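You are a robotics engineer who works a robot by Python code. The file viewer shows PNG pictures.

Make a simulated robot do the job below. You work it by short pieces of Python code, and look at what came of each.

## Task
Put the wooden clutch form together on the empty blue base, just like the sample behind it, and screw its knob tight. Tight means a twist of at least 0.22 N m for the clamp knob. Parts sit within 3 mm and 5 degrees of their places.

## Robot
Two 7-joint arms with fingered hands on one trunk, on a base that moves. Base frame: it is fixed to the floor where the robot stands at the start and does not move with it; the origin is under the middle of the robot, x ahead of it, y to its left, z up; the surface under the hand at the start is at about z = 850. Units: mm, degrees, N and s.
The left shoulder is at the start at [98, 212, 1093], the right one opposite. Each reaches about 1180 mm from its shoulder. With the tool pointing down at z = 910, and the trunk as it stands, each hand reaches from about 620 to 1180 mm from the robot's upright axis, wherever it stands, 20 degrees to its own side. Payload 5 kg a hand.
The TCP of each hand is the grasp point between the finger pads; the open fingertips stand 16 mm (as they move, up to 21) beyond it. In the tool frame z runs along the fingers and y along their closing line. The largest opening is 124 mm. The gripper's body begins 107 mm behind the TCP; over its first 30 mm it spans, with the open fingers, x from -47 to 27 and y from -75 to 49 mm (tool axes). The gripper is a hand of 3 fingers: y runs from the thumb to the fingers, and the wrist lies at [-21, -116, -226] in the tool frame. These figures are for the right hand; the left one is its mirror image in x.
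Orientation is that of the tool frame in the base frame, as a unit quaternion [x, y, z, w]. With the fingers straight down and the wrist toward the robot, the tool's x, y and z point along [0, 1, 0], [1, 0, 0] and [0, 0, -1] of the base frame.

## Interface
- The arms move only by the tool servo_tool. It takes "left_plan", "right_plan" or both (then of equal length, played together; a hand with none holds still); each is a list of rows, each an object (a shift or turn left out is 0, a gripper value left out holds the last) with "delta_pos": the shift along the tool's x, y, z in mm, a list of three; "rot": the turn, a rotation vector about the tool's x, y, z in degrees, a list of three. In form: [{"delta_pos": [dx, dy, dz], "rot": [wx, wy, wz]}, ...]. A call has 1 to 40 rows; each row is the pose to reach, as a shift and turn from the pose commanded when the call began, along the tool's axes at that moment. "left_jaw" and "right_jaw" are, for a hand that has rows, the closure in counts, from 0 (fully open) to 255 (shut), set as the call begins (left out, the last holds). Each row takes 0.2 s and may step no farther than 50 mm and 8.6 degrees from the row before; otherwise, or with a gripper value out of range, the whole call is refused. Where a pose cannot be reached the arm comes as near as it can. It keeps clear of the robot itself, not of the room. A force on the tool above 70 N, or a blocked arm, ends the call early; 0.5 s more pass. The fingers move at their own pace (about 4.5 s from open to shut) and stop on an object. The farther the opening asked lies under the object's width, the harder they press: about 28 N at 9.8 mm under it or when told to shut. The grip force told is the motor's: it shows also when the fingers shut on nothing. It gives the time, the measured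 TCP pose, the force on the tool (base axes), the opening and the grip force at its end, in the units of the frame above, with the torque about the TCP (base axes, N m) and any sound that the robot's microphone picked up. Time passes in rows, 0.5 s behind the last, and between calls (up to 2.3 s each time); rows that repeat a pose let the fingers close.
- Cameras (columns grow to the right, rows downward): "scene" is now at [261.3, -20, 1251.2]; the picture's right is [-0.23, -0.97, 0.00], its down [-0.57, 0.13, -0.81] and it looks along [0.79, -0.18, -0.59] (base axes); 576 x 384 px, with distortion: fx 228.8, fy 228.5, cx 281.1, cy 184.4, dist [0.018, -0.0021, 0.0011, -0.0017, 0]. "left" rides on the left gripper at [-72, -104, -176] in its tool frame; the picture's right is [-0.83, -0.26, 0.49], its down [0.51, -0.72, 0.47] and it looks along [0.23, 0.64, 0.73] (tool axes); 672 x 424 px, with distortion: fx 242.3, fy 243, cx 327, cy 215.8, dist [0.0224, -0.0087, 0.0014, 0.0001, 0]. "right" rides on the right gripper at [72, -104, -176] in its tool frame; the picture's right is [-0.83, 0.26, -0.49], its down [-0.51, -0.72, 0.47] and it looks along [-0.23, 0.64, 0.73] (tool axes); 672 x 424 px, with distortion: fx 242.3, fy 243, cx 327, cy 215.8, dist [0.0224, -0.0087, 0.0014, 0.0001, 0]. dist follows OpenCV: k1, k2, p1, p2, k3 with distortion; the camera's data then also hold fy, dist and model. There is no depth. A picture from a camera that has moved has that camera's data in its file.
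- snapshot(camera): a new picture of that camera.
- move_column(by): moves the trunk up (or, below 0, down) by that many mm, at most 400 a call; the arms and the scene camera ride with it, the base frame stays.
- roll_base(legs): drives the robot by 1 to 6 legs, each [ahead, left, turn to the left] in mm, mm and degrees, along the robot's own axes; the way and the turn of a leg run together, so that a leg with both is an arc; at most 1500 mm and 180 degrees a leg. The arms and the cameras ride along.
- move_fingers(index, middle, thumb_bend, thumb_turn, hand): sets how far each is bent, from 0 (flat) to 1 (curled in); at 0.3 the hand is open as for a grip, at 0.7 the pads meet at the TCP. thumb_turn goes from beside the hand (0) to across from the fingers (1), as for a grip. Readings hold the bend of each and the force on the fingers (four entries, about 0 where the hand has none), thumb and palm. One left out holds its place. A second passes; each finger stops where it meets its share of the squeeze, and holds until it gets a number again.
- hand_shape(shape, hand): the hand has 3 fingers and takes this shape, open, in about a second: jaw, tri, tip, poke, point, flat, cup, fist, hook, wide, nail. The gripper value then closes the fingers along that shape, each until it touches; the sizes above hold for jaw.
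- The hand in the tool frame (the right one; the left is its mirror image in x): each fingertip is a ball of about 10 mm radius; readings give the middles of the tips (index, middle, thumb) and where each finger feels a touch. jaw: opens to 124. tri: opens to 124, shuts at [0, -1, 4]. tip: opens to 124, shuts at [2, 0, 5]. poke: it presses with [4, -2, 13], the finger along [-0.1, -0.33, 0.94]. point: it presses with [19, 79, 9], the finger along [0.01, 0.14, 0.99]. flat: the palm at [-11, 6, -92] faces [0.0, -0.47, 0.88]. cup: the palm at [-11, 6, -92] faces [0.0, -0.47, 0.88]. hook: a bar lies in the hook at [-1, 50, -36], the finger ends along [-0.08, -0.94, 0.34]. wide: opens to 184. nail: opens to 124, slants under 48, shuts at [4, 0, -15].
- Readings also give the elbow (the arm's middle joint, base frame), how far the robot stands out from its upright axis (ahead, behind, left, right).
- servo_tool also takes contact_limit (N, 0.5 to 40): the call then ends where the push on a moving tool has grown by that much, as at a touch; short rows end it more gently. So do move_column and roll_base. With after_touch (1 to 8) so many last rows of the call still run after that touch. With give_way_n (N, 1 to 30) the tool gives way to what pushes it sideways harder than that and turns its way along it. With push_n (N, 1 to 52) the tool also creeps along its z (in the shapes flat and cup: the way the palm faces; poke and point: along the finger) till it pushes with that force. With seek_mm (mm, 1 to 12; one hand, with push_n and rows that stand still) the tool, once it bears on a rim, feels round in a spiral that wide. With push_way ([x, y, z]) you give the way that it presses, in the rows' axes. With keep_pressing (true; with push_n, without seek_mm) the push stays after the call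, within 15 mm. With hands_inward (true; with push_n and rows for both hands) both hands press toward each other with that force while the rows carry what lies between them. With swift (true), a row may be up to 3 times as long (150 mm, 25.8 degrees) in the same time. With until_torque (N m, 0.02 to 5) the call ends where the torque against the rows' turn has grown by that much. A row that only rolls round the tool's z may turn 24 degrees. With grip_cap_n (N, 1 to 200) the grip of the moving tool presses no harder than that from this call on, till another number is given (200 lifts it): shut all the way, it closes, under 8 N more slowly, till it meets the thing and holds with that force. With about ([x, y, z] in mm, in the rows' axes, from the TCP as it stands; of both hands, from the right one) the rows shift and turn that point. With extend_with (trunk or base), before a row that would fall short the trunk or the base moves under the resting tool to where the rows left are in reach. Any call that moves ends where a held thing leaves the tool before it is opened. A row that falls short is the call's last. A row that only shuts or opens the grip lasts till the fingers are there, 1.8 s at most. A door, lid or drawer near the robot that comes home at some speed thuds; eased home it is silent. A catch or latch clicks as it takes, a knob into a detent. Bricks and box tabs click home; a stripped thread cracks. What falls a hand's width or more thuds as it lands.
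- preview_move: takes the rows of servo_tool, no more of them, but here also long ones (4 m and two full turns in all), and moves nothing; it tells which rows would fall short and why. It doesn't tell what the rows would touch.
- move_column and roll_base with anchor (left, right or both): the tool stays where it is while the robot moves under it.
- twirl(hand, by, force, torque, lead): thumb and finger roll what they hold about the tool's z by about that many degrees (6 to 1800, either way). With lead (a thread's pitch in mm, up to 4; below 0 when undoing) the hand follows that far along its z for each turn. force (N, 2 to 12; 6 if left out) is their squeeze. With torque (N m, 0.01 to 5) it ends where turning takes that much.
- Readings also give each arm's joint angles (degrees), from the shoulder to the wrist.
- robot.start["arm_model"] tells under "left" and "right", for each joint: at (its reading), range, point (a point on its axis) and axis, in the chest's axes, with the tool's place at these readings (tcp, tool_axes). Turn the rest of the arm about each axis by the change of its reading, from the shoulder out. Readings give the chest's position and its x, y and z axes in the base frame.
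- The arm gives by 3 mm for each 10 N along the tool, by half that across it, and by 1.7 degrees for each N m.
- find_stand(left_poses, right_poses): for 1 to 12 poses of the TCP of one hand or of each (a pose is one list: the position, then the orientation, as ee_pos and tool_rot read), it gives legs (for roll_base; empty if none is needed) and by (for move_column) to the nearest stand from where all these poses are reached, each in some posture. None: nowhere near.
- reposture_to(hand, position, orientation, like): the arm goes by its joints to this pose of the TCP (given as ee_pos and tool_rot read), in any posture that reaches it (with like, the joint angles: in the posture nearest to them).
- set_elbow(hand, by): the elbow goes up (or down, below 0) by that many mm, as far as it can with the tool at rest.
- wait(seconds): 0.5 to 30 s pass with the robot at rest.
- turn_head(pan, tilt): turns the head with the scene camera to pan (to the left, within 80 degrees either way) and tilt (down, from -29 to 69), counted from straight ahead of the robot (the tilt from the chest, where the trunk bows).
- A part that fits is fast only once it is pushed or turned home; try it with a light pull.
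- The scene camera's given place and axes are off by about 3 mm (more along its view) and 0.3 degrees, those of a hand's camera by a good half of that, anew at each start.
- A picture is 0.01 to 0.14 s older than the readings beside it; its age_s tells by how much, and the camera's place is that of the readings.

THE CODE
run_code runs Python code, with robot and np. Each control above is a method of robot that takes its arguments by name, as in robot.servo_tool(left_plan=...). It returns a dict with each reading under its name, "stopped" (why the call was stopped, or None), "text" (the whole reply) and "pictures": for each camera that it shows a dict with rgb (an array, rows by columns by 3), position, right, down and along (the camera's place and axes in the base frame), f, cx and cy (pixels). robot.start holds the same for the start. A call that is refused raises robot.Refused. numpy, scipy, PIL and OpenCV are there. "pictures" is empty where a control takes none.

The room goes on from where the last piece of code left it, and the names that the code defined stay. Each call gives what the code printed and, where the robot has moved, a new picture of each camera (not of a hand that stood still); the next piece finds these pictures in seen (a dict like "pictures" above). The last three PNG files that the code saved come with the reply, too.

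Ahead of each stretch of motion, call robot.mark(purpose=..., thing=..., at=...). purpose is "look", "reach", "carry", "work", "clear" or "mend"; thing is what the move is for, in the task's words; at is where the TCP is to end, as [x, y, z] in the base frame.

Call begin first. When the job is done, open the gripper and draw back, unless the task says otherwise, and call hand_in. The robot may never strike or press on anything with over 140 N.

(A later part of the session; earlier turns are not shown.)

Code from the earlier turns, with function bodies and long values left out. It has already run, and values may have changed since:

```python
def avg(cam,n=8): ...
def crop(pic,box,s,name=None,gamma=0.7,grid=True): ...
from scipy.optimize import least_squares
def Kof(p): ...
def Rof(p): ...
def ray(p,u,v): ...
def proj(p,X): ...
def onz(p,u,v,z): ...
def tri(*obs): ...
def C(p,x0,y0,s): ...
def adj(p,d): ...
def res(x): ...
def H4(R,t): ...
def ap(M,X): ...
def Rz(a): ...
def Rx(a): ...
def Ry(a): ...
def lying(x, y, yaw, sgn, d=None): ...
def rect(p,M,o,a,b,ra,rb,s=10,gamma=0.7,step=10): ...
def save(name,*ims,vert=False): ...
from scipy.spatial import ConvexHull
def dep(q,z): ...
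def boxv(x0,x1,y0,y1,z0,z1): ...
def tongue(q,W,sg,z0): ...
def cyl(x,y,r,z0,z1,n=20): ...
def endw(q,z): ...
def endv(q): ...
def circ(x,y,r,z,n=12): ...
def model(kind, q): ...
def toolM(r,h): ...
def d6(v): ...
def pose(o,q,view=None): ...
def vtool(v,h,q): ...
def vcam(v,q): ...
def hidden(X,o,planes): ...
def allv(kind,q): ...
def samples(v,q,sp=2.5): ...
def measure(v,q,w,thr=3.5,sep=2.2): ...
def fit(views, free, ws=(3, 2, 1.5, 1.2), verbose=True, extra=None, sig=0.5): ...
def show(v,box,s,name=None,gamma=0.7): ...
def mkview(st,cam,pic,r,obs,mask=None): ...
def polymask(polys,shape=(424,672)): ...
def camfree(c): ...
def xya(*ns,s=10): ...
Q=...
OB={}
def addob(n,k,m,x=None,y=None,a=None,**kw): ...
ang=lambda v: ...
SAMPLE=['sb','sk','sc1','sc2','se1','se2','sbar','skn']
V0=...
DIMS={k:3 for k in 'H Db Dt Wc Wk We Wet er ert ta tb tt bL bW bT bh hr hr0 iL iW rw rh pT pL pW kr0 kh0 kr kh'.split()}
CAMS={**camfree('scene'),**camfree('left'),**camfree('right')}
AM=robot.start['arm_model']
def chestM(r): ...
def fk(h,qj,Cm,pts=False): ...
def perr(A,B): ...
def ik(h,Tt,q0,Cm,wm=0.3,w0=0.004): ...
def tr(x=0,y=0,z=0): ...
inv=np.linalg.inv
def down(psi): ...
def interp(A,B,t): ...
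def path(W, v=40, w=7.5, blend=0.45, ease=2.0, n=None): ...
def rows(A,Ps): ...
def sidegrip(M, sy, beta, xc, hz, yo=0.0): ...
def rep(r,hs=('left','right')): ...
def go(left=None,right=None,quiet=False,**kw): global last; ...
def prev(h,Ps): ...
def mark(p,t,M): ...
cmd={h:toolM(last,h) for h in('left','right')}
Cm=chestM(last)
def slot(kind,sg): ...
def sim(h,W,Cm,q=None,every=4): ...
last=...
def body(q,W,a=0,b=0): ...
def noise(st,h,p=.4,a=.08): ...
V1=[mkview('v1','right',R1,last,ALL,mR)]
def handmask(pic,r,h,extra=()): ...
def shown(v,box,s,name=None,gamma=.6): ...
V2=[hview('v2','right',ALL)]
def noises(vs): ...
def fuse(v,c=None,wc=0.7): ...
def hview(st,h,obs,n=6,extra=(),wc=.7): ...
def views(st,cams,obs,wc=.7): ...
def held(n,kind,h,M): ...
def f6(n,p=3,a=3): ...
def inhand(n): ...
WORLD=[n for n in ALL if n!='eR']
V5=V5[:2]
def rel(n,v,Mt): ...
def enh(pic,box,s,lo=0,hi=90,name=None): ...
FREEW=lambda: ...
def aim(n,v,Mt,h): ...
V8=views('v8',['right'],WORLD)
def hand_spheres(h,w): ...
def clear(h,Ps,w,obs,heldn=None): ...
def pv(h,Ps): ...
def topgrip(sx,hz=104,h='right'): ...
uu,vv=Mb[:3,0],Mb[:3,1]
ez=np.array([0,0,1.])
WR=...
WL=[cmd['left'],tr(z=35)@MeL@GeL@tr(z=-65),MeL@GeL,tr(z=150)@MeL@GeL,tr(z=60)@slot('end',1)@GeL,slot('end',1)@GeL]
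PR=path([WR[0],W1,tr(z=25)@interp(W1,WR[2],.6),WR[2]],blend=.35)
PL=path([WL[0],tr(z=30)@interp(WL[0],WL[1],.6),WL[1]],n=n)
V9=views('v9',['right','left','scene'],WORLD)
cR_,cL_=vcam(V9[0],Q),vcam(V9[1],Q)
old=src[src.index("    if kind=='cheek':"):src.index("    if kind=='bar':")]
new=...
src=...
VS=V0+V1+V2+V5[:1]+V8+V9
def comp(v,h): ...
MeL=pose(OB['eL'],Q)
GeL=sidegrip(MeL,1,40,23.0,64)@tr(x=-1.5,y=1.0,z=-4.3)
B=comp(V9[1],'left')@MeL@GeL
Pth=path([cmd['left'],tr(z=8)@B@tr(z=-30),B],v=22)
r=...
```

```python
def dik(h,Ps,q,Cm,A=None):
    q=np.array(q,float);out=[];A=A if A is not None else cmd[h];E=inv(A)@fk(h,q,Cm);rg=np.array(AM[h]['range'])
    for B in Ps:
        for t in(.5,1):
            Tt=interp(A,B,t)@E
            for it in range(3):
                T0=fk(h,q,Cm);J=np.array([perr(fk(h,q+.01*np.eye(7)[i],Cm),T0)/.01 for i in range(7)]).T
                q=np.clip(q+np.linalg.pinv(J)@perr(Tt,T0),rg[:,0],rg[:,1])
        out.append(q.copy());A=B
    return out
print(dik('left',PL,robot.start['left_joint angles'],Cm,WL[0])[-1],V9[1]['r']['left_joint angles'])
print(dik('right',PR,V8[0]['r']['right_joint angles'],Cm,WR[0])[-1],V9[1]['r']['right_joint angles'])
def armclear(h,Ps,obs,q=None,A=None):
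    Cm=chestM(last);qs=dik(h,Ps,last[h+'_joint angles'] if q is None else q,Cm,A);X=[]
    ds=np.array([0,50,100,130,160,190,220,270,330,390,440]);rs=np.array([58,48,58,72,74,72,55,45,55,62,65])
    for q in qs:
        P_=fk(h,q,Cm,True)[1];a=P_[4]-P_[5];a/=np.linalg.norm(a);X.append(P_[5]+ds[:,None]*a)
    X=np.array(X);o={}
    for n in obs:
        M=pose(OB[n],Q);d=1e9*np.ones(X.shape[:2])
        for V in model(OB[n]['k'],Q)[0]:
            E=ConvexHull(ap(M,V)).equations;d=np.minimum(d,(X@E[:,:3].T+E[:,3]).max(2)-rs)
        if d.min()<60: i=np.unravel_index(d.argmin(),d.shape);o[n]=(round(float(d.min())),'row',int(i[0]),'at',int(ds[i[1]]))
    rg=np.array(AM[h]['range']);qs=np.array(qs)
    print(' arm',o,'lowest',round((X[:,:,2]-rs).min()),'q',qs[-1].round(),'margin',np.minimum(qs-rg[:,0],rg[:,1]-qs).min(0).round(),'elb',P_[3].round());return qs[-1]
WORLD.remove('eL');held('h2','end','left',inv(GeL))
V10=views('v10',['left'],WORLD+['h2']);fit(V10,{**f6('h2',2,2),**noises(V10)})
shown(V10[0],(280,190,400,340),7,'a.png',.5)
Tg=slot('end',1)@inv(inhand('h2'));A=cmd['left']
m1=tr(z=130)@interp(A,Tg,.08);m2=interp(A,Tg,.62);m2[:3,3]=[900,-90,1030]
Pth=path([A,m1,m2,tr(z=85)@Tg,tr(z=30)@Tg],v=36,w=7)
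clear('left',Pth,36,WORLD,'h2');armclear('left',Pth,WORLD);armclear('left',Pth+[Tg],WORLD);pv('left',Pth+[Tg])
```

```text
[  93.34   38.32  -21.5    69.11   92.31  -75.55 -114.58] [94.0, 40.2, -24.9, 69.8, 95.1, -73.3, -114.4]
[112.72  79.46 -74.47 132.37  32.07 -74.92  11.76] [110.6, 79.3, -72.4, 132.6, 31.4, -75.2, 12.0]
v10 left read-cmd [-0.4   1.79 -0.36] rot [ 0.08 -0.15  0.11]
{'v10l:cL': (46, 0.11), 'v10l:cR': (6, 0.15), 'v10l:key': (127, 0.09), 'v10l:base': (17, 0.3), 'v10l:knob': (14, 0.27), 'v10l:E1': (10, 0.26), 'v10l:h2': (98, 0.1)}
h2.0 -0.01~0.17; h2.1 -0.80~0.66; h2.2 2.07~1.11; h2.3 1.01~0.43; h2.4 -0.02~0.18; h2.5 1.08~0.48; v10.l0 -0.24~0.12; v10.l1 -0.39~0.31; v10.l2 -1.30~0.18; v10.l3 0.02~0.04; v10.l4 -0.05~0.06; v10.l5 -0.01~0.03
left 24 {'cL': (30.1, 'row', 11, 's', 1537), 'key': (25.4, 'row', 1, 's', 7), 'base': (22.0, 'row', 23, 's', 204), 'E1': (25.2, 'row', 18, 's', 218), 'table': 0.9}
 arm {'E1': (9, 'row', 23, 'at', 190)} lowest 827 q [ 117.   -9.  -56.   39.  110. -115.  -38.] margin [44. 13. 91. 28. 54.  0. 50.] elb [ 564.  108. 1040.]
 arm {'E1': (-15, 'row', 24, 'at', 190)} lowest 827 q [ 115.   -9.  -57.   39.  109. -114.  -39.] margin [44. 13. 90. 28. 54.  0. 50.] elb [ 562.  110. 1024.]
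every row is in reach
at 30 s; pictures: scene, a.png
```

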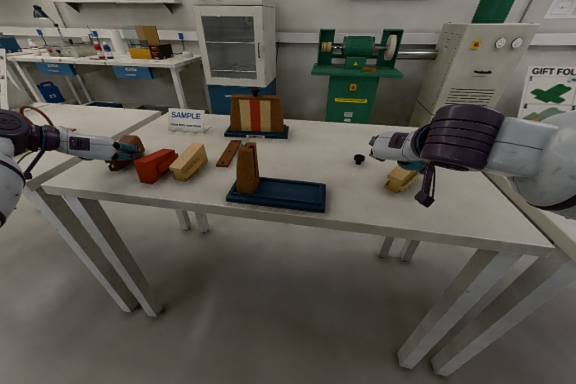

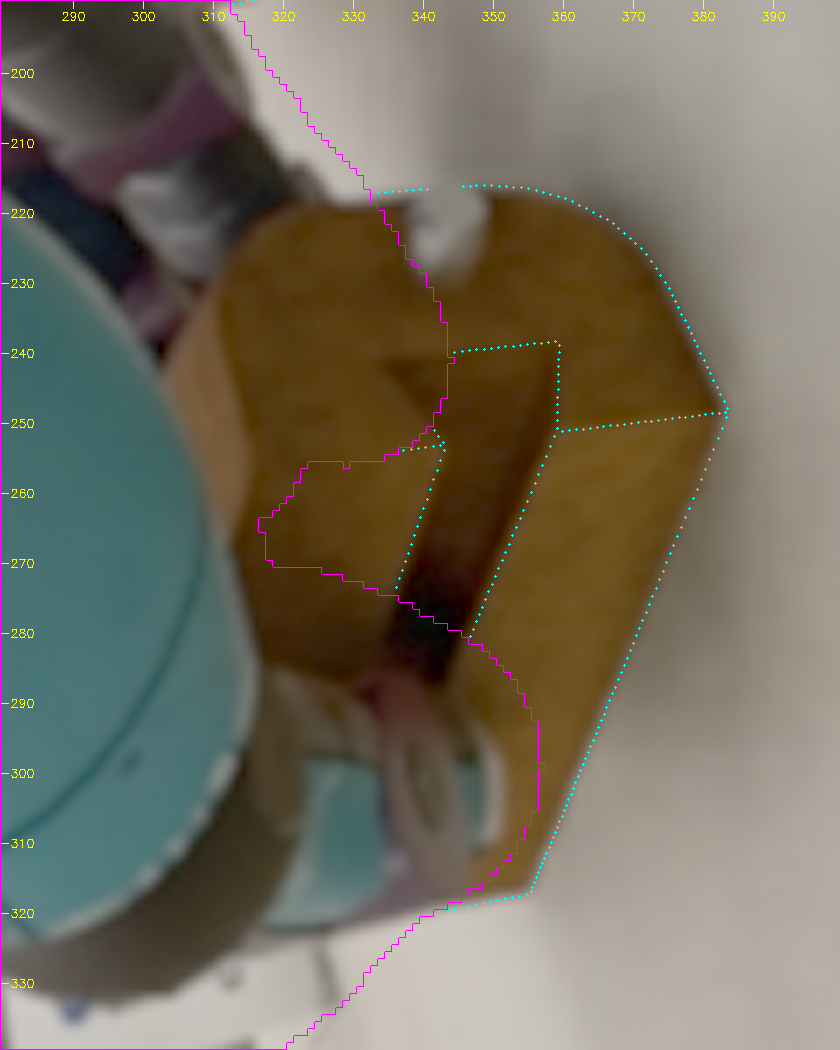

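```python
def elb(h,by,q=None):
    Cm=chestM(last);q=np.array(last[h+'_joint angles'] if q is None else q,float);T0,P0=fk(h,q,Cm,True)
    for b in np.linspace(0,by,8)[1:]:
        q=least_squares(lambda x:(lambda o:np.r_[perr(o[0],T0)*[1,1,1,4,4,4],.3*(o[1][3,2]-P0[3,2]-b)])(fk(h,x,Cm,True)),q).x
    return q
m2=interp(A,Tg,.55);m2[:3,3]=[890,-100,1060]
Pth=path([A,m1,m2,tr(z=100)@Tg,tr(z=26)@Tg],v=36,w=7);clear('left',Pth,36,WORLD,'h2')
for by in(100,150,200):
    q=elb('left',by);print(by,q);armclear('left',Pth+[Tg],WORLD,q)
```

```text
left 25 {'key': (25.4, 'row', 1, 's', 7), 'base': (18.0, 'row', 24, 's', 204), 'E1': (29.5, 'row', 18, 's', 219), 'table': 0.9}
100 [ 111.11   45.06  -68.98   57.3   128.53  -54.23 -130.89]
 arm {'E1': (21, 'row', 25, 'at', 160)} lowest 945 q [ 126.   -5.  -89.   39.  140. -104.  -46.] margin [33. 17. 58. 34. 22.  7. 42.] elb [ 571.  131. 1091.]
150 [ 121.06   46.37  -89.78   57.31  146.35  -49.05 -138.06]
 arm {'E1': (39, 'row', 25, 'at', 130)} lowest 975 q [ 132.   -6. -108.   39.  158. -101.  -53.] margin [24. 16. 39. 34.  4. 10. 35.] elb [ 568.  125. 1135.]
200 [ 131.1    45.1  -110.72   57.31  166.24  -45.96 -147.61]
 arm {'E1': (43, 'row', 25, 'at', 130)} lowest 979 q [ 134.   -7. -112.   39.  162. -100.  -54.] margin [16. 16. 21. 34.  0. 10. 27.] elb [ 567.  122. 1144.]
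at 30 s; pictures: none, as the robot has not moved
```

```python
mark('carry','second end block of the clutch form',Tg)
r=robot.set_elbow(hand='left',by=130);last=r;rep(r,['left'])
armclear('left',Pth+[Tg],WORLD);pv('left',Pth+[Tg])
```

```text
t 32.0 stopped None {}
left [1031.1, 330.5, 880.5] err [-0.68  0.55  0.1   0.17 -0.07  0.23] F [1.5, -0.7, 0.7] M [0.02, -0.02, -0.01] w 33.1 g 28.4 
  ff [18.2, 9.4, 0.1, 0.1, 28.9, 0.0] tips [[-9.0, 23.5, 4.8], [14.4, 26.3, 5.9], [0.1, -31.6, 2.9]] 
  q [116.7, 46.2, -80.7, 57.5, 138.4, -50.9, -134.6] elb [451.5, 533.1, 1043.7]
   {'left_touch': [[-8.1, 18.8, 5.8], [15.6, 18.9, 4.9], [0.2, -25.5, 3.5]]}
 arm {'E1': (33, 'row', 25, 'at', 160)} lowest 967 q [ 129.   -6. -100.   38.  150. -103.  -50.] margin [28. 16. 47. 32. 12.  8. 39.] elb [ 569.  125. 1116.]
every row is in reach
at 32 s; pictures: scene
```

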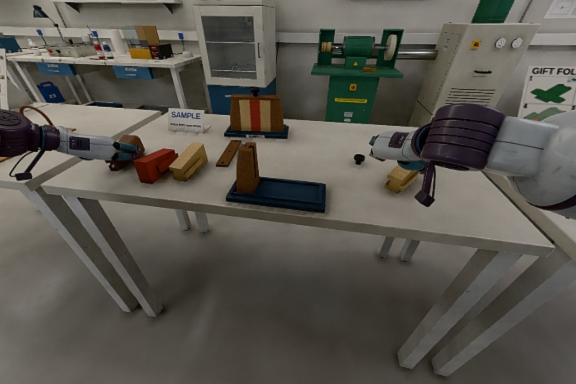

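```python
r=go(left=Pth)
V11=views('v11',['left','scene','right'],WORLD+['h2'])
armclear('left',[Tg],WORLD)
shown(V11[0],(250,100,600,424),4,'a.png',.5);shown(V11[2],(200,60,400,230),7,'b.png',.6);
```

```text
t 37.4 stopped None {}
left [721.0, -196.5, 962.7] err [ 1.39  1.57  1.05  0.06 -0.11  0.12] F [-0.2, 0.0, -1.8] M [-0.03, -0.02, 0.01] w 32.9 g 28.4 
  ff [17.6, 9.8, 0.0, 0.0, 29.1, 0.0] tips [[-9.0, 23.5, 4.8], [14.4, 26.3, 5.9], [1.2, -31.1, 3.3]] 
  q [127.9, -5.3, -90.1, 38.7, 142.5, -105.0, -45.8] elb [571.2, 131.7, 1109.0]
   {'left_touch': [[-7.7, 17.8, 6.0], [15.9, 19.3, 4.7], [-0.8, -24.8, 3.1]], "left joints allow a turn about the tool's z of": [10.0, -160.0]}
v11 left read-cmd [1.18 1.9  1.7 ] rot [ 0.08 -0.26  0.03]
v11 right read-cmd [-1.45  1.09  0.44] rot [-0.05 -0.18 -0.1 ]
 arm {'E1': (24, 'row', 0, 'at', 160)} lowest 1023 q [ 126.   -5.  -91.   39.  142. -104.  -47.] margin [ 44.  18.  56.  37.  22.  11. 125.] elb [ 572.  133. 1097.]
at 37 s; pictures: scene, left, a.png, b.png
```

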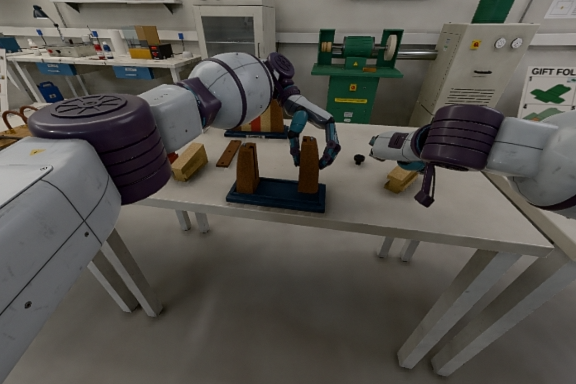

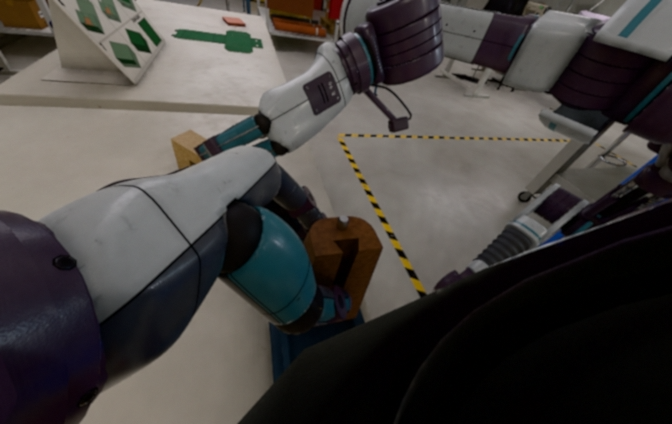

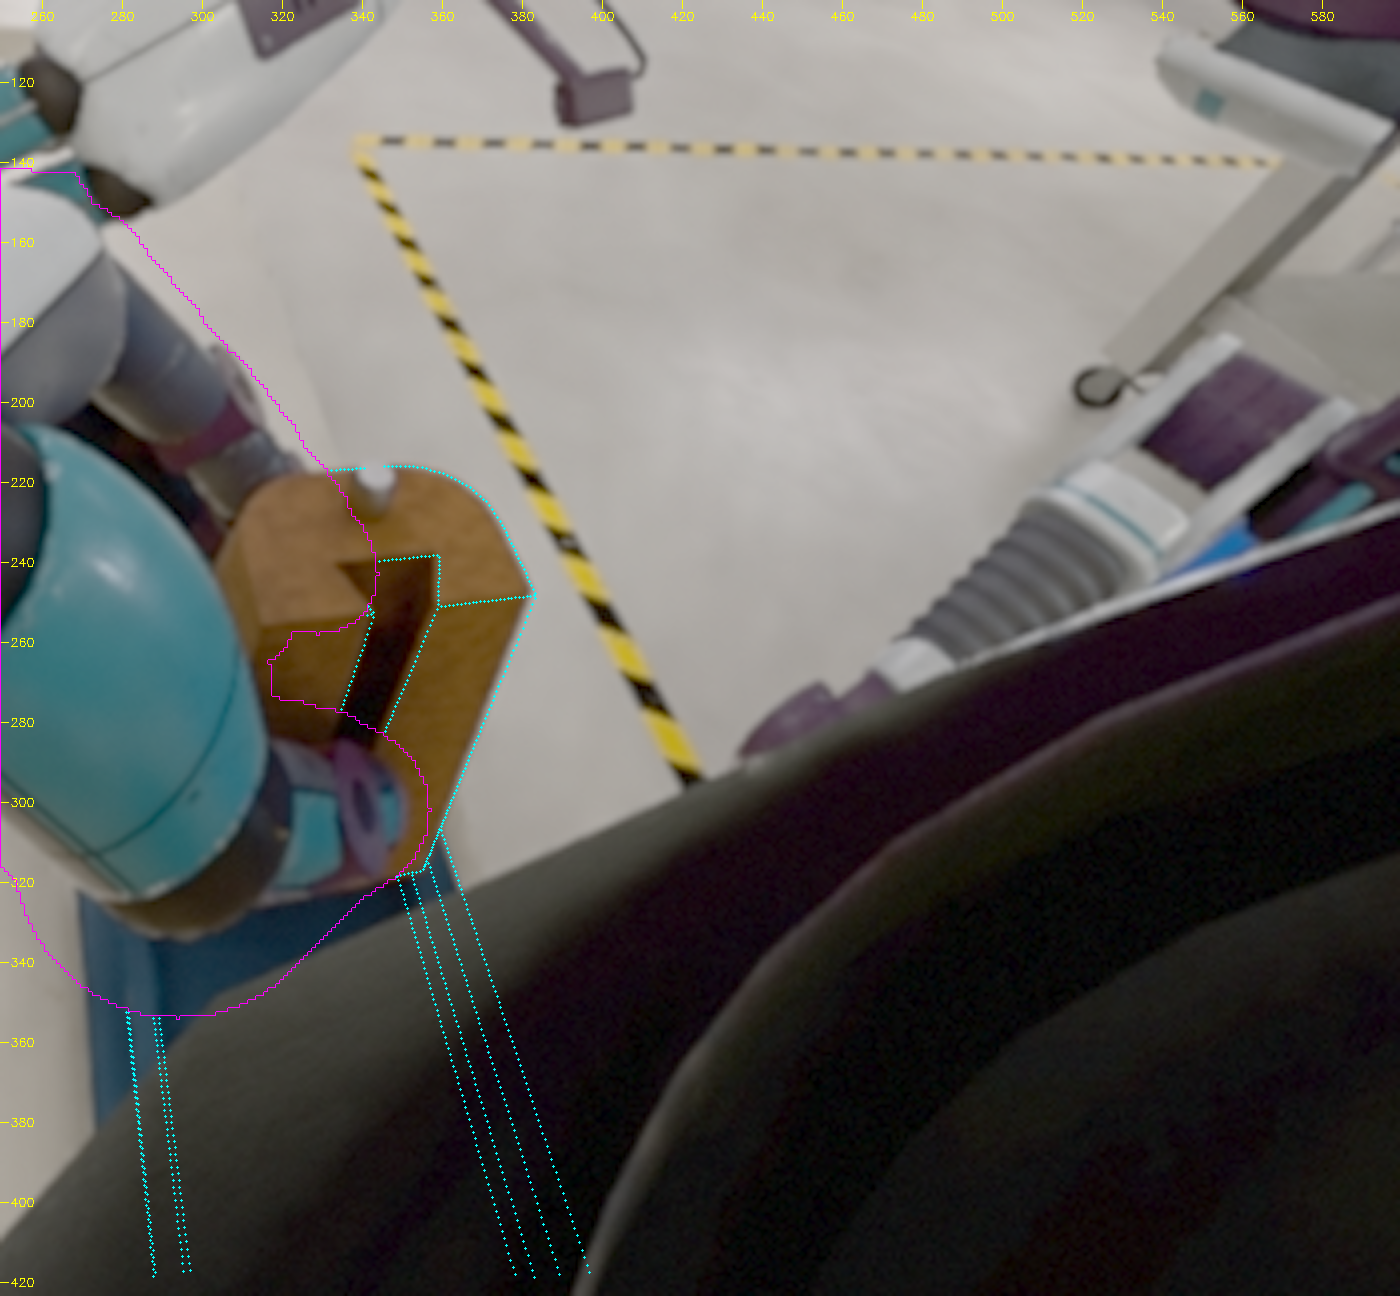

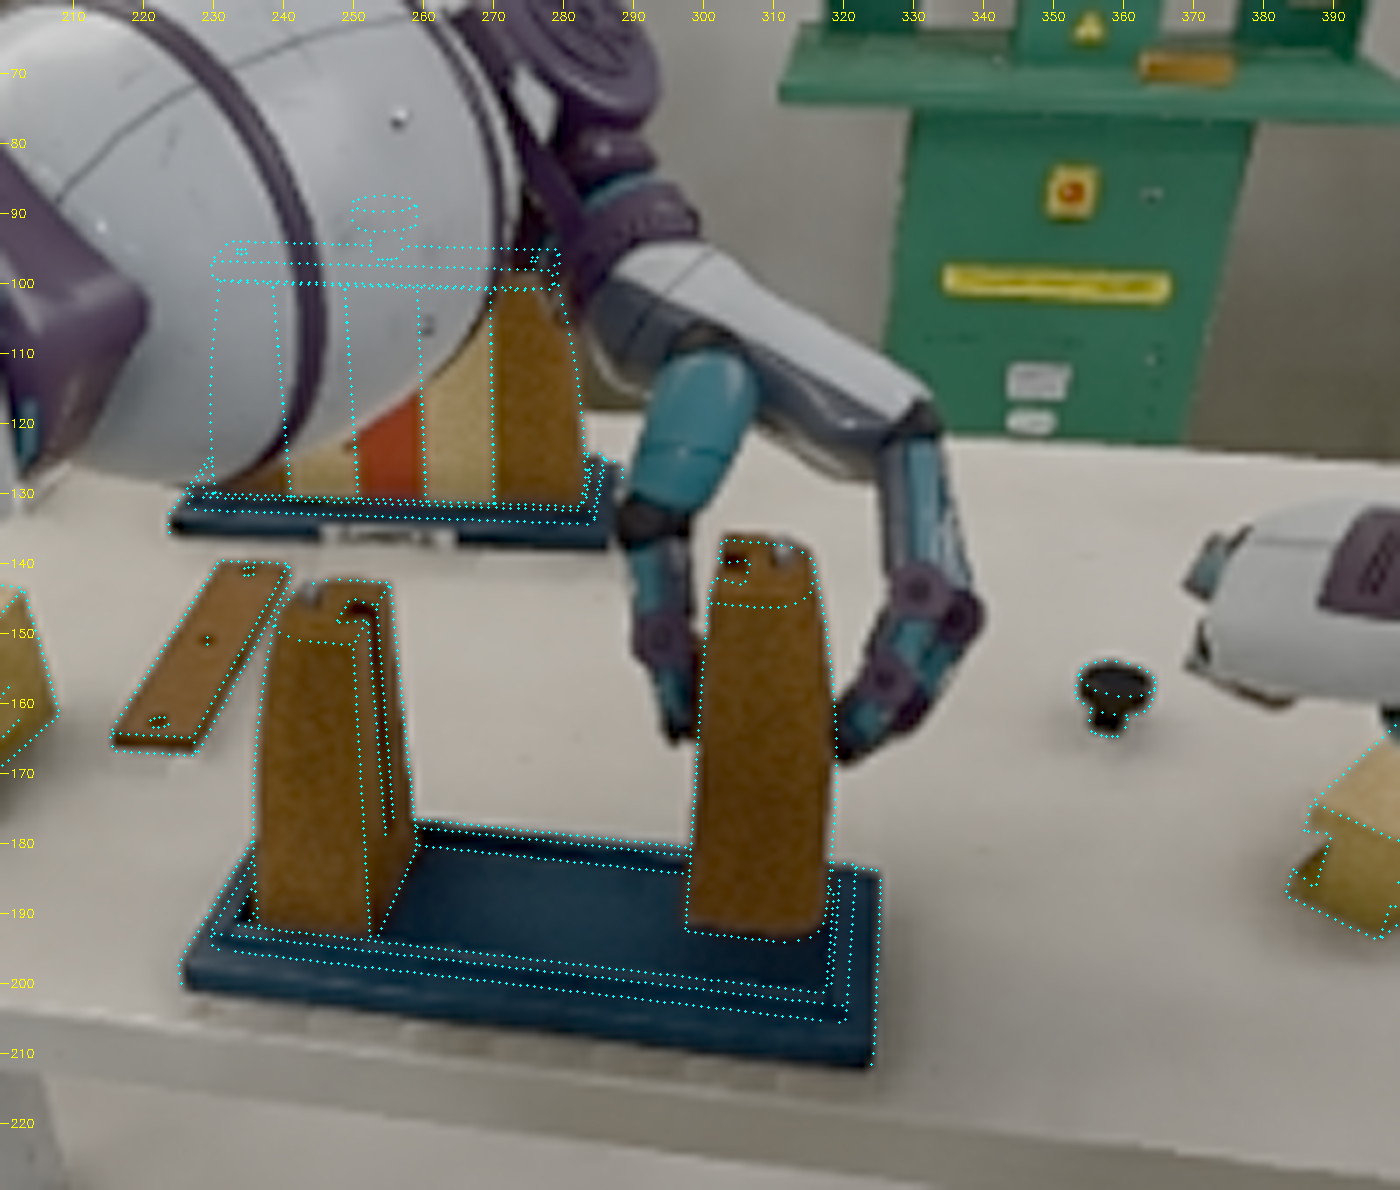

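```python
mL2=polymask([[(0,0),(672,0),(672,130),(300,160),(330,212),(328,220),(314,222),(304,238),(313,260),(318,283),(338,282),(348,290),(353,306),(348,318),(325,322),(305,336),(285,336),(265,322),(0,424)],[(236,424),(270,378),(290,352),(345,328),(430,288),(672,200),(672,424)]])
mS2=polymask([[(0,0),(300,0),(300,90),(340,118),(342,150),(322,170),(316,166),(317,135),(300,133),(300,168),(287,168),(283,112),(268,110),(240,133),(200,138),(160,205),(0,384)],[(365,130),(576,90),(576,215),(410,210),(415,172),(368,162)]],(384,576))
V11[0]['mask']=mL2;V11[2]['mask']=mS2
def ns(vs,p=1.):
    o=noises(vs)
    for k in o:
        if k[-1] in'012' and k[-2]!='s': o[k]=(0,p)
    return o
fit(V11,{**f6('h2',2,2),**ns(V11)});print(rel('h2',V11[0],slot('end',1)))
shown(V11[0],(255,200,400,390),6,'a.png',.5);shown(V11[1],(190,0,380,80),6,'b.png',.6);
```

```text
{'v11l:base': (18, 0.28), 'v11l:h2': (145, 0.09), 'v11r:cR': (163, 0.08), 'v11r:base': (32, 0.08), 'v11r:knob': (38, 0.14), 'v11r:sb': (48, 0.29), 'v11r:sk': (15, 0.4), 'v11r:sc1': (15, 0.11), 'v11r:sc2': (9, 0.5), 'v11r:se1': (25, 0.08), 'v11r:sbar': (19, 0.48), 'v11r:skn': (11, 0.33), 'v11s:cL': (30, 0.04), 'v11s:cR': (29, 0.09), 'v11s:bar': (15, 0.02), 'v11s:base': (69, 0.15), 'v11s:knob': (15, 0.19), 'v11s:sb': (15, 0.1), 'v11s:sk': (7, 0.02), 'v11s:sc1': (14, 0.06), 'v11s:sc2': (2, 0.03), 'v11s:se1': (14, 0.14), 'v11s:E1': (50, 0.11), 'v11s:h2': (34, 0.13)}
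h2.0 0.18~0.13; h2.1 -1.09~0.21; h2.2 1.17~0.40; h2.3 1.12~0.17; h2.4 -0.14~0.14; h2.5 0.27~0.25; v11.l0 -0.63~0.36; v11.l1 -0.66~0.42; v11.l2 -1.60~0.46; v11.l3 0.01~0.10; v11.l4 -0.01~0.10; v11.l5 -0.00~0.10; v11.r0 0.01~0.08; v11.r1 0.44~0.11; v11.r2 -0.86~0.24; v11.r3 0.02~0.03; v11.r4 0.02~0.05; v11.r5 0.04~0.02; v11.s0 -0.10~0.46; v11.s1 0.21~0.49; v11.s2 0.15~0.41; v11.s3 -0.01~0.04; v11.s4 -0.01~0.04; v11.s5 -0.01~0.04
[-2.55  1.18 29.04  0.07  0.78  0.58]
at 37 s; pictures: a.png, b.png
```

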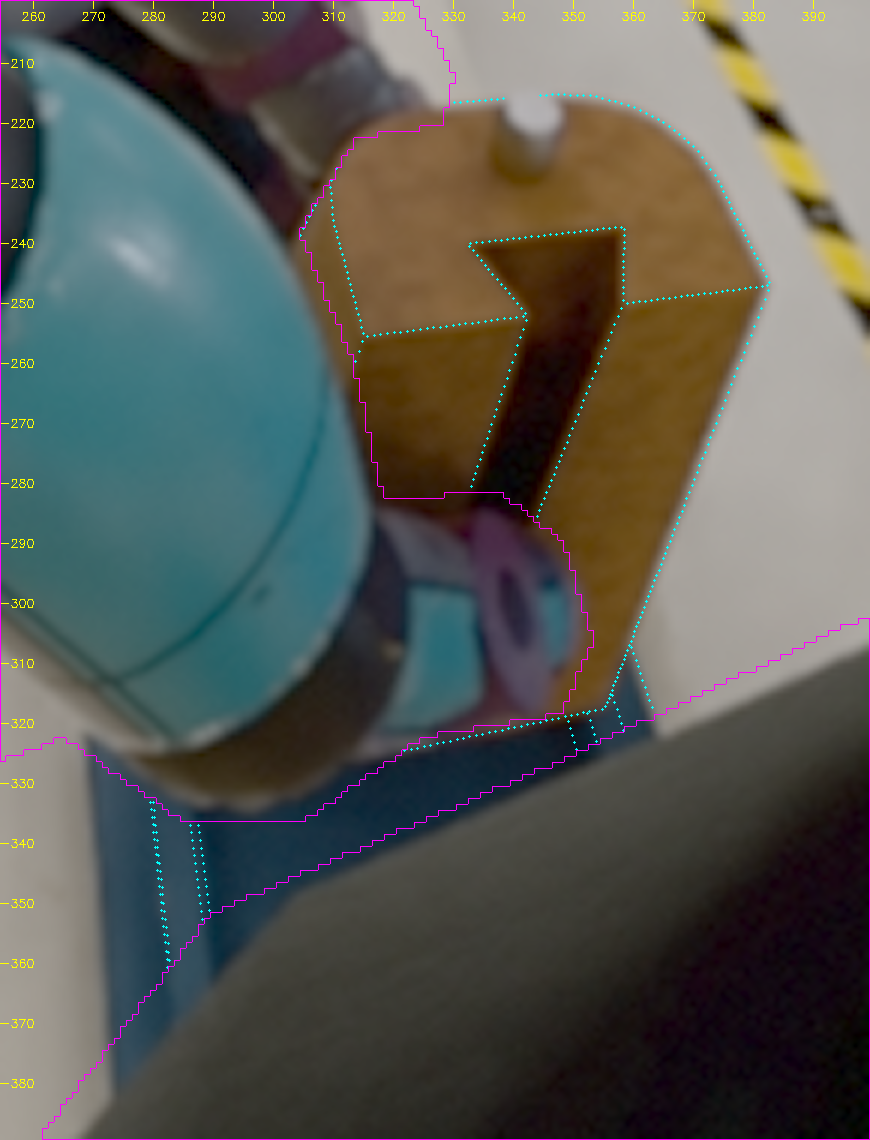

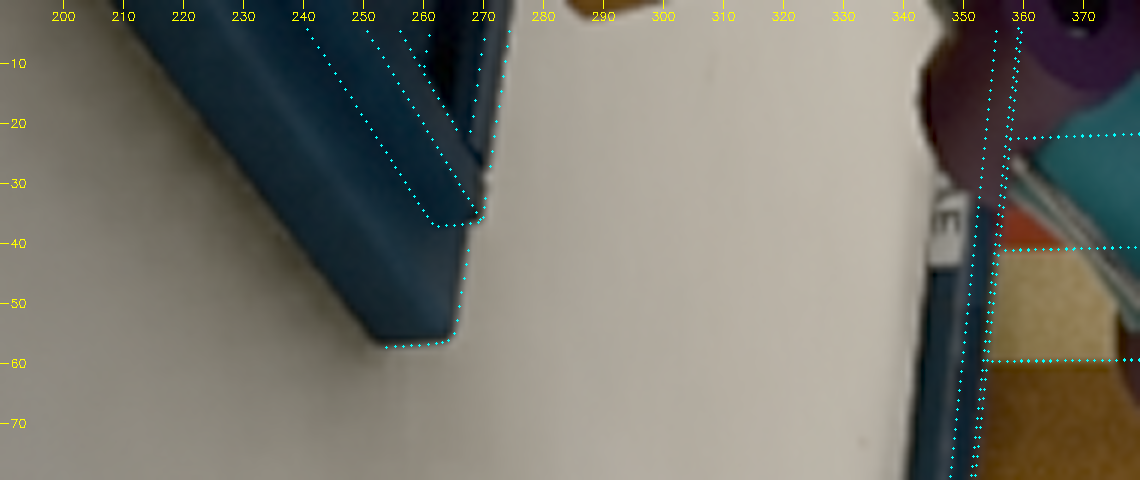

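```python
Tg=aim('h2',V11[0],slot('end',1),'left');A=cmd['left']
Pth=[tr(z=11)@interp(A,Tg,.5)]+[tr(z=z)@Tg for z in(21,16.5,12,8.5,5.5,3,1.5,0.5)]
r=go(left=Pth,contact_limit=6)
V12=views('v12',['left','scene','right'],WORLD+['h2']);V12[0]['mask']=mL2;V12[2]['mask']=mS2|np.roll(mS2,8,0);V12[1]['skip']=SAMPLE
fit(V12,{**f6('h2',1,1),**ns(V12)});print(rel('h2',V12[0],slot('end',1)))
shown(V12[2],(200,100,400,230),7,'a.png',.5);shown(V12[1],(190,0,380,80),6,'b.png',.6);
```

```text
t 39.5 stopped None {}
left [717.4, -198.9, 934.9] err [-0.3   0.16  1.43  0.17  0.04  0.2 ] F [0.4, 0.2, 0.2] M [-0.02, -0.01, 0.01] w 32.9 g 28.1 
  ff [18.4, 9.4, 0.0, 0.0, 28.8, 0.1] tips [[-9.0, 23.5, 4.8], [16.2, 26.1, 5.3], [-0.3, -31.3, 3.1]] 
  q [125.6, -5.4, -89.6, 38.6, 141.1, -104.5, -47.3] elb [568.7, 132.5, 1090.7]
   {'left_touch': [[-8.8, 18.0, 4.7], [16.0, 19.7, 5.5], [0.0, -24.8, 2.7]], "left joints allow a turn about the tool's z of": [10.0, -160.0]}
v12 left read-cmd [0.39 1.   1.41] rot [0.25 0.03 0.08]
v12 right read-cmd [-1.36  0.99  0.21] rot [-0.05 -0.16 -0.09]
{'v12l:base': (6, 0.19), 'v12l:h2': (128, 0.11), 'v12r:cR': (166, 0.08), 'v12r:base': (29, 0.08), 'v12r:knob': (39, 0.13), 'v12r:h2': (5, 0.2), 'v12s:cL': (19, 0.14), 'v12s:cR': (19, 0.1), 'v12s:bar': (14, 0.05), 'v12s:base': (69, 0.12), 'v12s:knob': (15, 0.17), 'v12s:sb': (10, 0.18), 'v12s:sk': (1, 0.75), 'v12s:sc1': (7, 0.12), 'v12s:se1': (7, 0.16), 'v12s:E1': (50, 0.14), 'v12s:h2': (24, 0.2)}
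h2.0 0.24~0.18; h2.1 -1.70~0.36; h2.2 0.77~0.43; h2.3 1.15~0.20; h2.4 0.62~0.22; h2.5 -0.26~0.32; v12.l0 0.07~0.57; v12.l1 -0.26~0.49; v12.l2 -1.34~0.54; v12.l3 -0.00~0.10; v12.l4 0.00~0.10; v12.l5 0.01~0.10; v12.r0 0.17~0.09; v12.r1 0.45~0.12; v12.r2 -0.81~0.26; v12.r3 0.03~0.07; v12.r4 0.02~0.06; v12.r5 0.02~0.04; v12.s0 -0.05~0.48; v12.s1 0.22~0.50; v12.s2 0.03~0.45; v12.s3 -0.01~0.04; v12.s4 -0.02~0.04; v12.s5 -0.01~0.05
[-0.33  0.88  0.2   0.43  0.4   0.44]
at 40 s; pictures: scene, left, a.png, b.png
```

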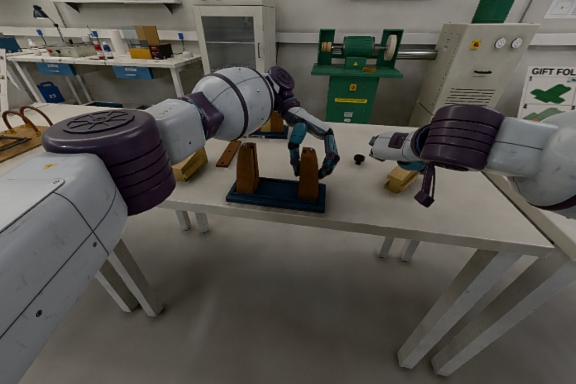

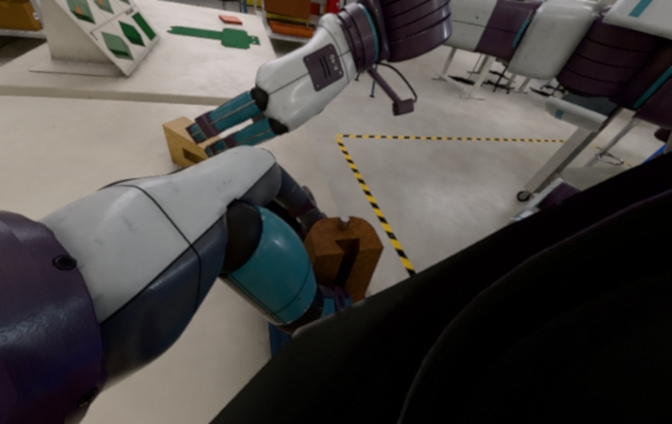

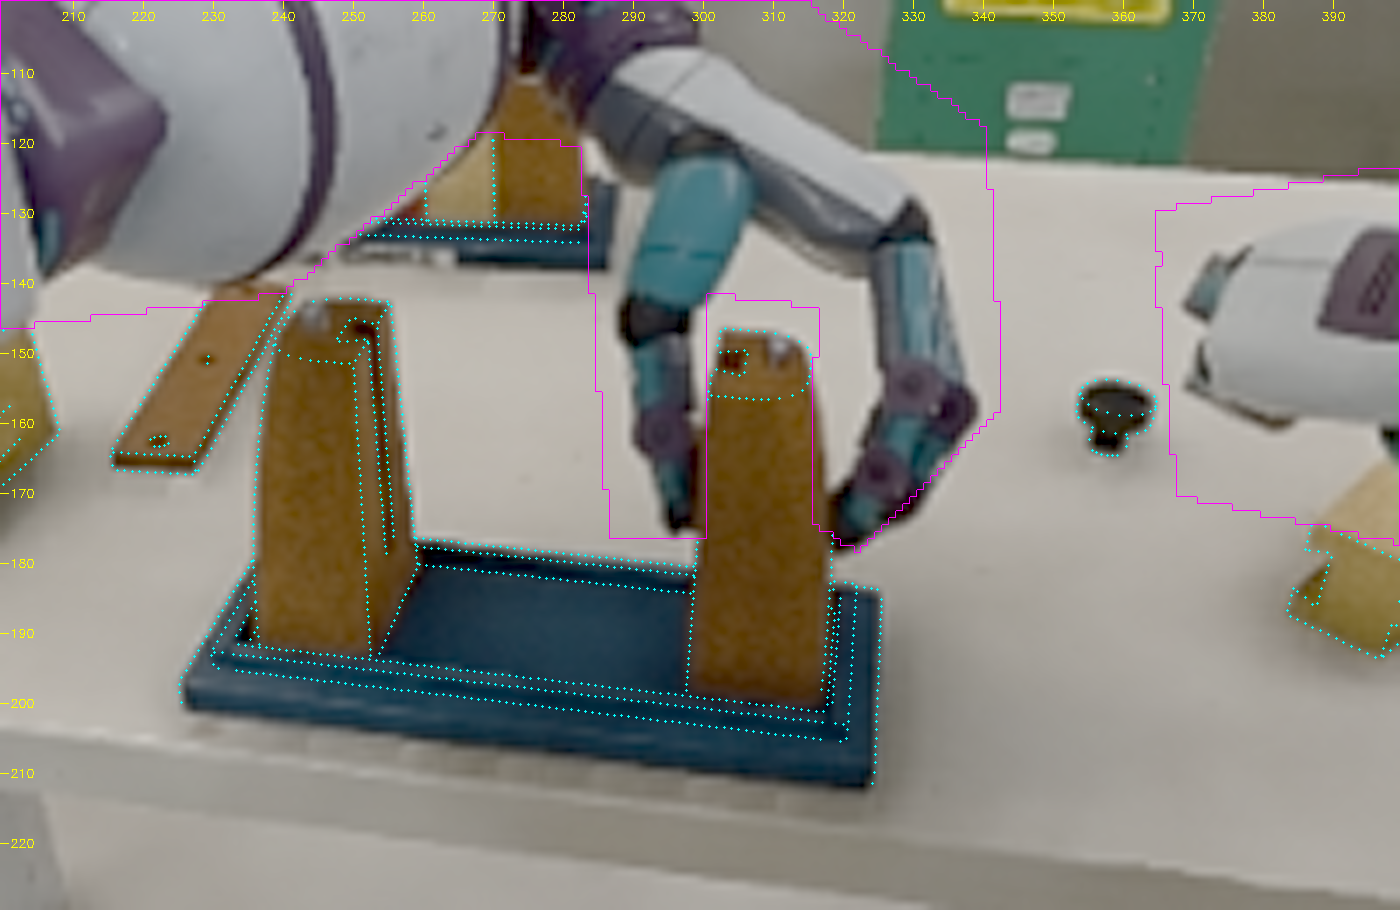

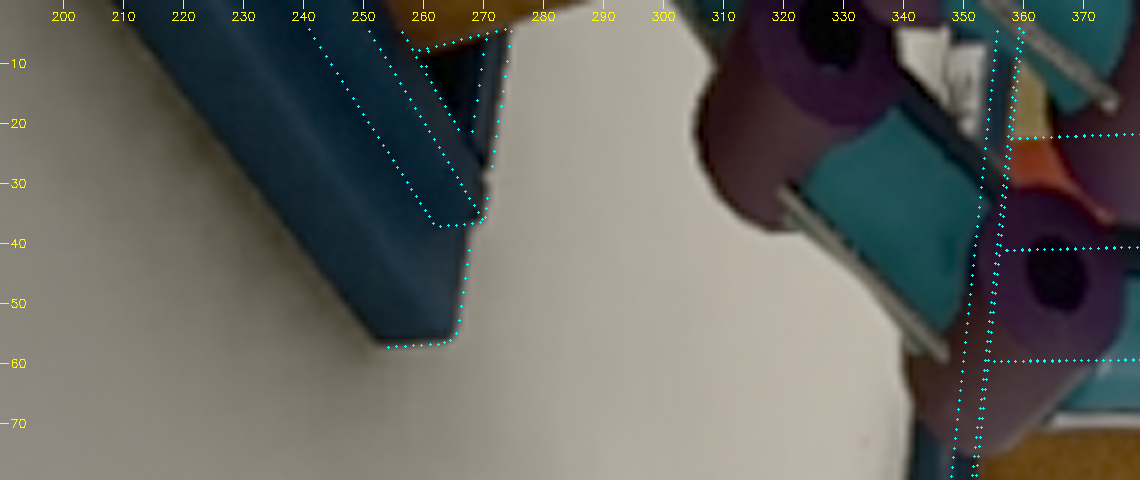

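```python
mark('clear','second end block of the clutch form',tr(z=100)@cmd['left'])
r=go(left=[cmd['left']],left_jaw=92)
addob('E2','end','on',p='base',a0=0,f=lambda q:[(q['Wk']/2+q['Wc']+2*q['gap']),0,q['pT']],x=-.3,y=.8,a=.4);WORLD.append('E2')
V13=views('v13',['left','scene','right'],WORLD);V13[0]['mask']|=polymask([[(205,424),(290,330),(380,280),(672,135),(672,424)],[(0,0),(672,0),(672,135),(0,170)]]);V13[2]['mask']=V12[2]['mask'];V13[1]['skip']=SAMPLE
fit(V13,{**xya('E2','E1',s=1),**ns(V13)},verbose=False);print([round(Q[n+'.'+k],2) for n in('E1','E2') for k in 'xya'])
TIPS={'right':np.array([[8.,1,5],[-15,1,4.9],[0,-1,3.5]]),'left':np.array([[-8.,1,4.8],[14.7,1,5],[0.3,-1,3.6]])}
def tipsin(G,h,w): return ap(G,TIPS[h]*[1,w/2+10,1]+[0,-1.5,0])
McR=pose(OB['cR'],Q);McL=pose(OB['cL'],Q);print(McR[2,1],McL[2,1])
GcR=sidegrip(McR,-1,65,0.0,53,21.8)@tr(y=1.5,z=-3.5);print(tipsin(GcR,'right',40))
GcL=tr(5,7.0,68)@H4(Rz(-12.5),[0,0,0])@sidegrip(McL,1,63,0,0)@tr(x=-1.8,y=1.5,z=-4.2);print(tipsin(GcL,'left',51))
up=tr(*(vv*25+ez*115))@cmd['left'];preL=tr(z=15)@McL@GcL@tr(z=-65)
PL=path([cmd['left'],up,tr(z=75)@interp(up,preL,.6),preL],blend=.35)
clear('left',PL,78,WORLD);q1=armclear('left',PL+[McL@GcL],WORLD);pv('left',PL+[McL@GcL])
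held('hL','cheek','left',inv(GcL));held('hR','cheek','right',inv(GcR))
c0=dict(cmd);cmd['left']=McL@GcL;W2=[n for n in WORLD if n not in('cL','cR')]
for xy in((870,100),(900,110)):
  for yaw in(50,75,100):
    st=H4(Rz(Q['cL.a']+90+yaw),[*xy,850]);B=st@GcL;Pp=path([cmd['left'],tr(z=70)@interp(cmd['left'],B,.15),tr(z=60)@interp(cmd['left'],B,.9),B])
    print(xy,yaw,end=' ');clear('left',Pp,50,W2,'hL');armclear('left',Pp,W2,q1)
cmd.update(c0)
```

```text
t 41.3 stopped None {}
left [718.6, -199.2, 934.1] err [ 0.9  -0.14  0.63  0.17  0.04  0.2 ] F [0.4, -0.3, 0.1] M [0.02, 0.0, -0.02] w 78.3 g 0.0 
  ff [0.0, 0.0, 0.0, 0.0, 0.0, 0.1] tips [[-7.7, 49.0, 5.5], [16.2, 48.4, 5.8], [-0.2, -50.3, 2.9]] 
  q [125.5, -5.5, -89.6, 38.5, 141.0, -104.6, -47.3] elb [568.7, 132.5, 1090.7]
   {'left_mean force': [-0.07, -0.13, 0.17], 'right_mean force': [-0.1, 0.13, 0.08], "left joints allow a turn about the tool's z of": [10.0, -160.0]}
v13 left read-cmd [1.21 1.11 0.77] rot [ 0.16 -0.02  0.21]
v13 right read-cmd [-1.45  1.1   0.32] rot [-0.05 -0.17 -0.09]
[0.18, 0.11, 0.45, -0.24, 0.32, 0.5]
0.9961328015505729 0.9961328015505729
[[-30.    17.06  59.62]
 [-30.    26.87  38.81]
 [ 30.    21.8   53.  ]]
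[[ 38.58  -5.55  76.46]
 [ 40.77   4.34  56.14]
 [-29.69  14.54  69.61]]
left 15 {'cL': (26.0, 'row', 14, 's', 0), 'base': (39.8, 'row', 0, 's', 8), 'E1': (22.1, 'row', 10, 's', 0), 'E2': (12.2, 'row', 1, 's', 23), 'table': 63.6}
 arm {'E1': (26, 'row', 0, 'at', 160)} lowest 1021 q [124.  38. -85.  77. 112. -64. -99.] margin [31. 11. 58. 21. 21.  0. 73.] elb [ 498.  478. 1087.]
every row is in reach
(870, 100) 50 left 16 {'key': (12.3, 'row', 0, 's', 19), 'bar': (21.0, 'row', 0, 's', 8), 'table': 0.0}
 arm {} lowest 863 q [ -46.  147.    9.   32.  164. -115.  172.] margin [20.  0. 59.  0.  0.  0.  0.] elb [ 504.  468. 1115.]
(870, 100) 75 left 18 {'key': (12.2, 'row', 0, 's', 19), 'bar': (20.9, 'row', 0, 's', 8), 'table': 0.0}
 arm {'key': (9, 'row', 17, 'at', 130)} lowest 941 q [119.  20. -83.  29. 151. -97. -24.] margin [40. 41. 61. 25. 13. 14. 74.] elb [ 557.  344. 1039.]
(870, 100) 100 left 20 {'key': (12.1, 'row', 0, 's', 19), 'bar': (20.8, 'row', 0, 's', 8), 'table': 0.0}
 arm {'key': (18, 'row', 19, 'at', 0)} lowest 942 q [117.  41. -86.  66. 152. -58.  -8.] margin [41. 55. 61. 54. 12. 38. 74.] elb [ 480.  499. 1039.]
(900, 110) 50 left 16 {'key': (12.1, 'row', 0, 's', 19), 'bar': (20.7, 'row', 0, 's', 8), 'table': 0.0}
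 arm {'key': (-12, 'row', 13, 'at', 130), 'base': (47, 'row', 10, 'at', 130), 'E1': (59, 'row', 10, 'at', 50)} lowest 688 q [ 111.    8.  -40.   28.  110. -115.  -22.] margin [16.  0. 58.  0. 36.  0. 74.] elb [567. 258. 997.]
(900, 110) 75 left 18 {'key': (12.1, 'row', 0, 's', 19), 'bar': (20.6, 'row', 0, 's', 8), 'table': 0.0}
 arm {'key': (49, 'row', 15, 'at', 190)} lowest 931 q [-46. 147.  29.  33.  31.  96. 139.] margin [20.  0. 62.  0.  0.  0.  0.] elb [ 510.  458. 1118.]
(900, 110) 100 left 20 {'key': (11.9, 'row', 0, 's', 19), 'bar': (20.6, 'row', 0, 's', 8), 'table': 0.0}
 arm {'key': (31, 'row', 19, 'at', 0)} lowest 941 q [117.  37. -85.  57. 152. -63. -10.] margin [41. 53. 62. 47. 12. 36. 74.] elb [ 498.  472. 1036.]
at 41 s; pictures: scene, left
```

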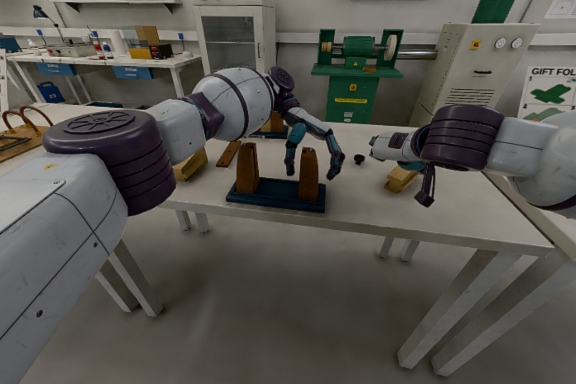

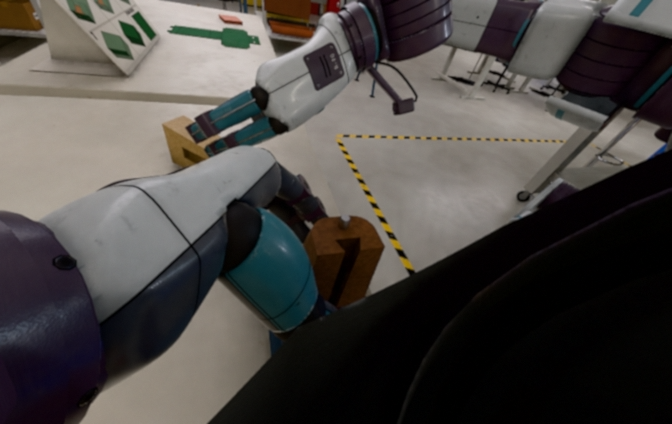

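```python
GcL=tr(5,7.0,76)@H4(Rz(-12.5),[0,0,0])@sidegrip(McL,1,61,0,0)@tr(x=-1.8,y=1.5,z=-4.2);print(tipsin(GcL,'left',51));held('hL','cheek','left',inv(GcL))
up=tr(*(vv*25+ez*115))@cmd['left'];preL=tr(z=15)@McL@GcL@tr(z=-65)
mid=interp(up,preL,.7);mid[:3,3]=[850,10,1075]
PL=path([cmd['left'],up,mid,preL],blend=.35)
clear('left',PL,78,WORLD);q1=armclear('left',PL+[McL@GcL],WORLD);pv('left',PL+[McL@GcL])
q2=armclear('right',[McR@GcR],WORLD)
c0=dict(cmd);cmd['left']=McL@GcL;cmd['right']=McR@GcR
def standpath(A,B,n=None): return path([A,tr(z=65)@interp(A,B,.12),tr(z=55)@interp(A,B,.92),tr(z=12)@B],n=n,v=30)
for xy,yaw in(((900,95),120),((900,95),135),((880,110),135)):
    B=H4(Rz(Q['cL.a']+90+yaw),[*xy,850])@GcL;Pp=standpath(cmd['left'],B)+[B]
    print(xy,yaw,end=' ');clear('left',Pp,50,W2,'hL');armclear('left',Pp,W2,q1)
for xy,yaw in(((730,-440),0),((730,-420),-15),((740,-420),-30)):
    B=H4(Rz(Q['cR.a']+90+yaw),[*xy,850])@GcR;Pp=standpath(cmd['right'],B)+[B]
    print(xy,yaw,end=' ');clear('right',Pp,40,W2,'hR');armclear('right',Pp,W2,q2)
cmd.update(c0)
```

```text
[[ 38.52  -5.83  84.28]
 [ 40.86   4.74  64.33]
 [-29.7   14.49  77.6 ]]
left 16 {'cL': (25.7, 'row', 15, 's', 0), 'key': (38.9, 'row', 15, 's', 16), 'base': (39.8, 'row', 0, 's', 8), 'E1': (35.3, 'row', 11, 's', 2), 'E2': (12.2, 'row', 1, 's', 23), 'table': 63.6}
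 arm {'E1': (26, 'row', 0, 'at', 160)} lowest 1019 q [ 124.   40.  -85.   79.  112.  -61. -100.] margin [31. 10. 58. 20. 21.  0. 72.] elb [ 489.  492. 1085.]
every row is in reach
 arm {} lowest 1015 q [112.  82. -73. 116.  58. -60.   4.] margin [ 58.  65.  74.  28. 106.  55. 168.] elb [ 199. -680. 1080.]
(900, 95) 120 left 22 {'key': (11.2, 'row', 0, 's', 19), 'bar': (20.2, 'row', 19, 's', 48), 'table': 0.0}
 arm {'key': (41, 'row', 21, 'at', 0)} lowest 962 q [122.  47. -93.  80. 145. -33.   8.] margin [42. 60. 54. 64. 19. 48. 74.] elb [ 448.  540. 1069.]
(900, 95) 135 left 24 {'key': (11.2, 'row', 0, 's', 19), 'bar': (15.4, 'row', 23, 's', 48), 'table': 0.0}
 arm {} lowest 962 q [ 135.   50. -112.   92.  134.  -10.   31.] margin [33. 62. 34. 51. 29. 51. 74.] elb [ 429.  558. 1134.]
(880, 110) 135 left 24 {'key': (11.1, 'row', 0, 's', 19), 'bar': (28.6, 'row', 0, 's', 8), 'table': 0.0}
 arm {} lowest 962 q [ 136.   53. -113.   95.  133.   -9.   32.] margin [32. 63. 33. 48. 29. 51. 74.] elb [ 410.  575. 1135.]
(730, -440) 0 right 17 {'table': 0.0}
 arm {} lowest 916 q [101.  66. -65.  64. 151. -82. -16.] margin [ 52.  65.  74.  28.  13.  33. 156.] elb [ 308. -635. 1011.]
(730, -420) -15 right 17 {'table': 0.0}
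 arm {} lowest 923 q [ 97.  76. -67.  80. 155. -60. -11.] margin [ 53.  65.  74.  28.   9.  51. 161.] elb [ 236. -667. 1034.]
(740, -420) -30 right 17 {'table': 0.0}
 arm {} lowest 923 q [ 96.  83. -71.  91. 157. -40.  -7.] margin [ 53.  63.  74.  28.   7.  52. 165.] elb [ 185. -682. 1059.]
at 41 s; pictures: scene
```

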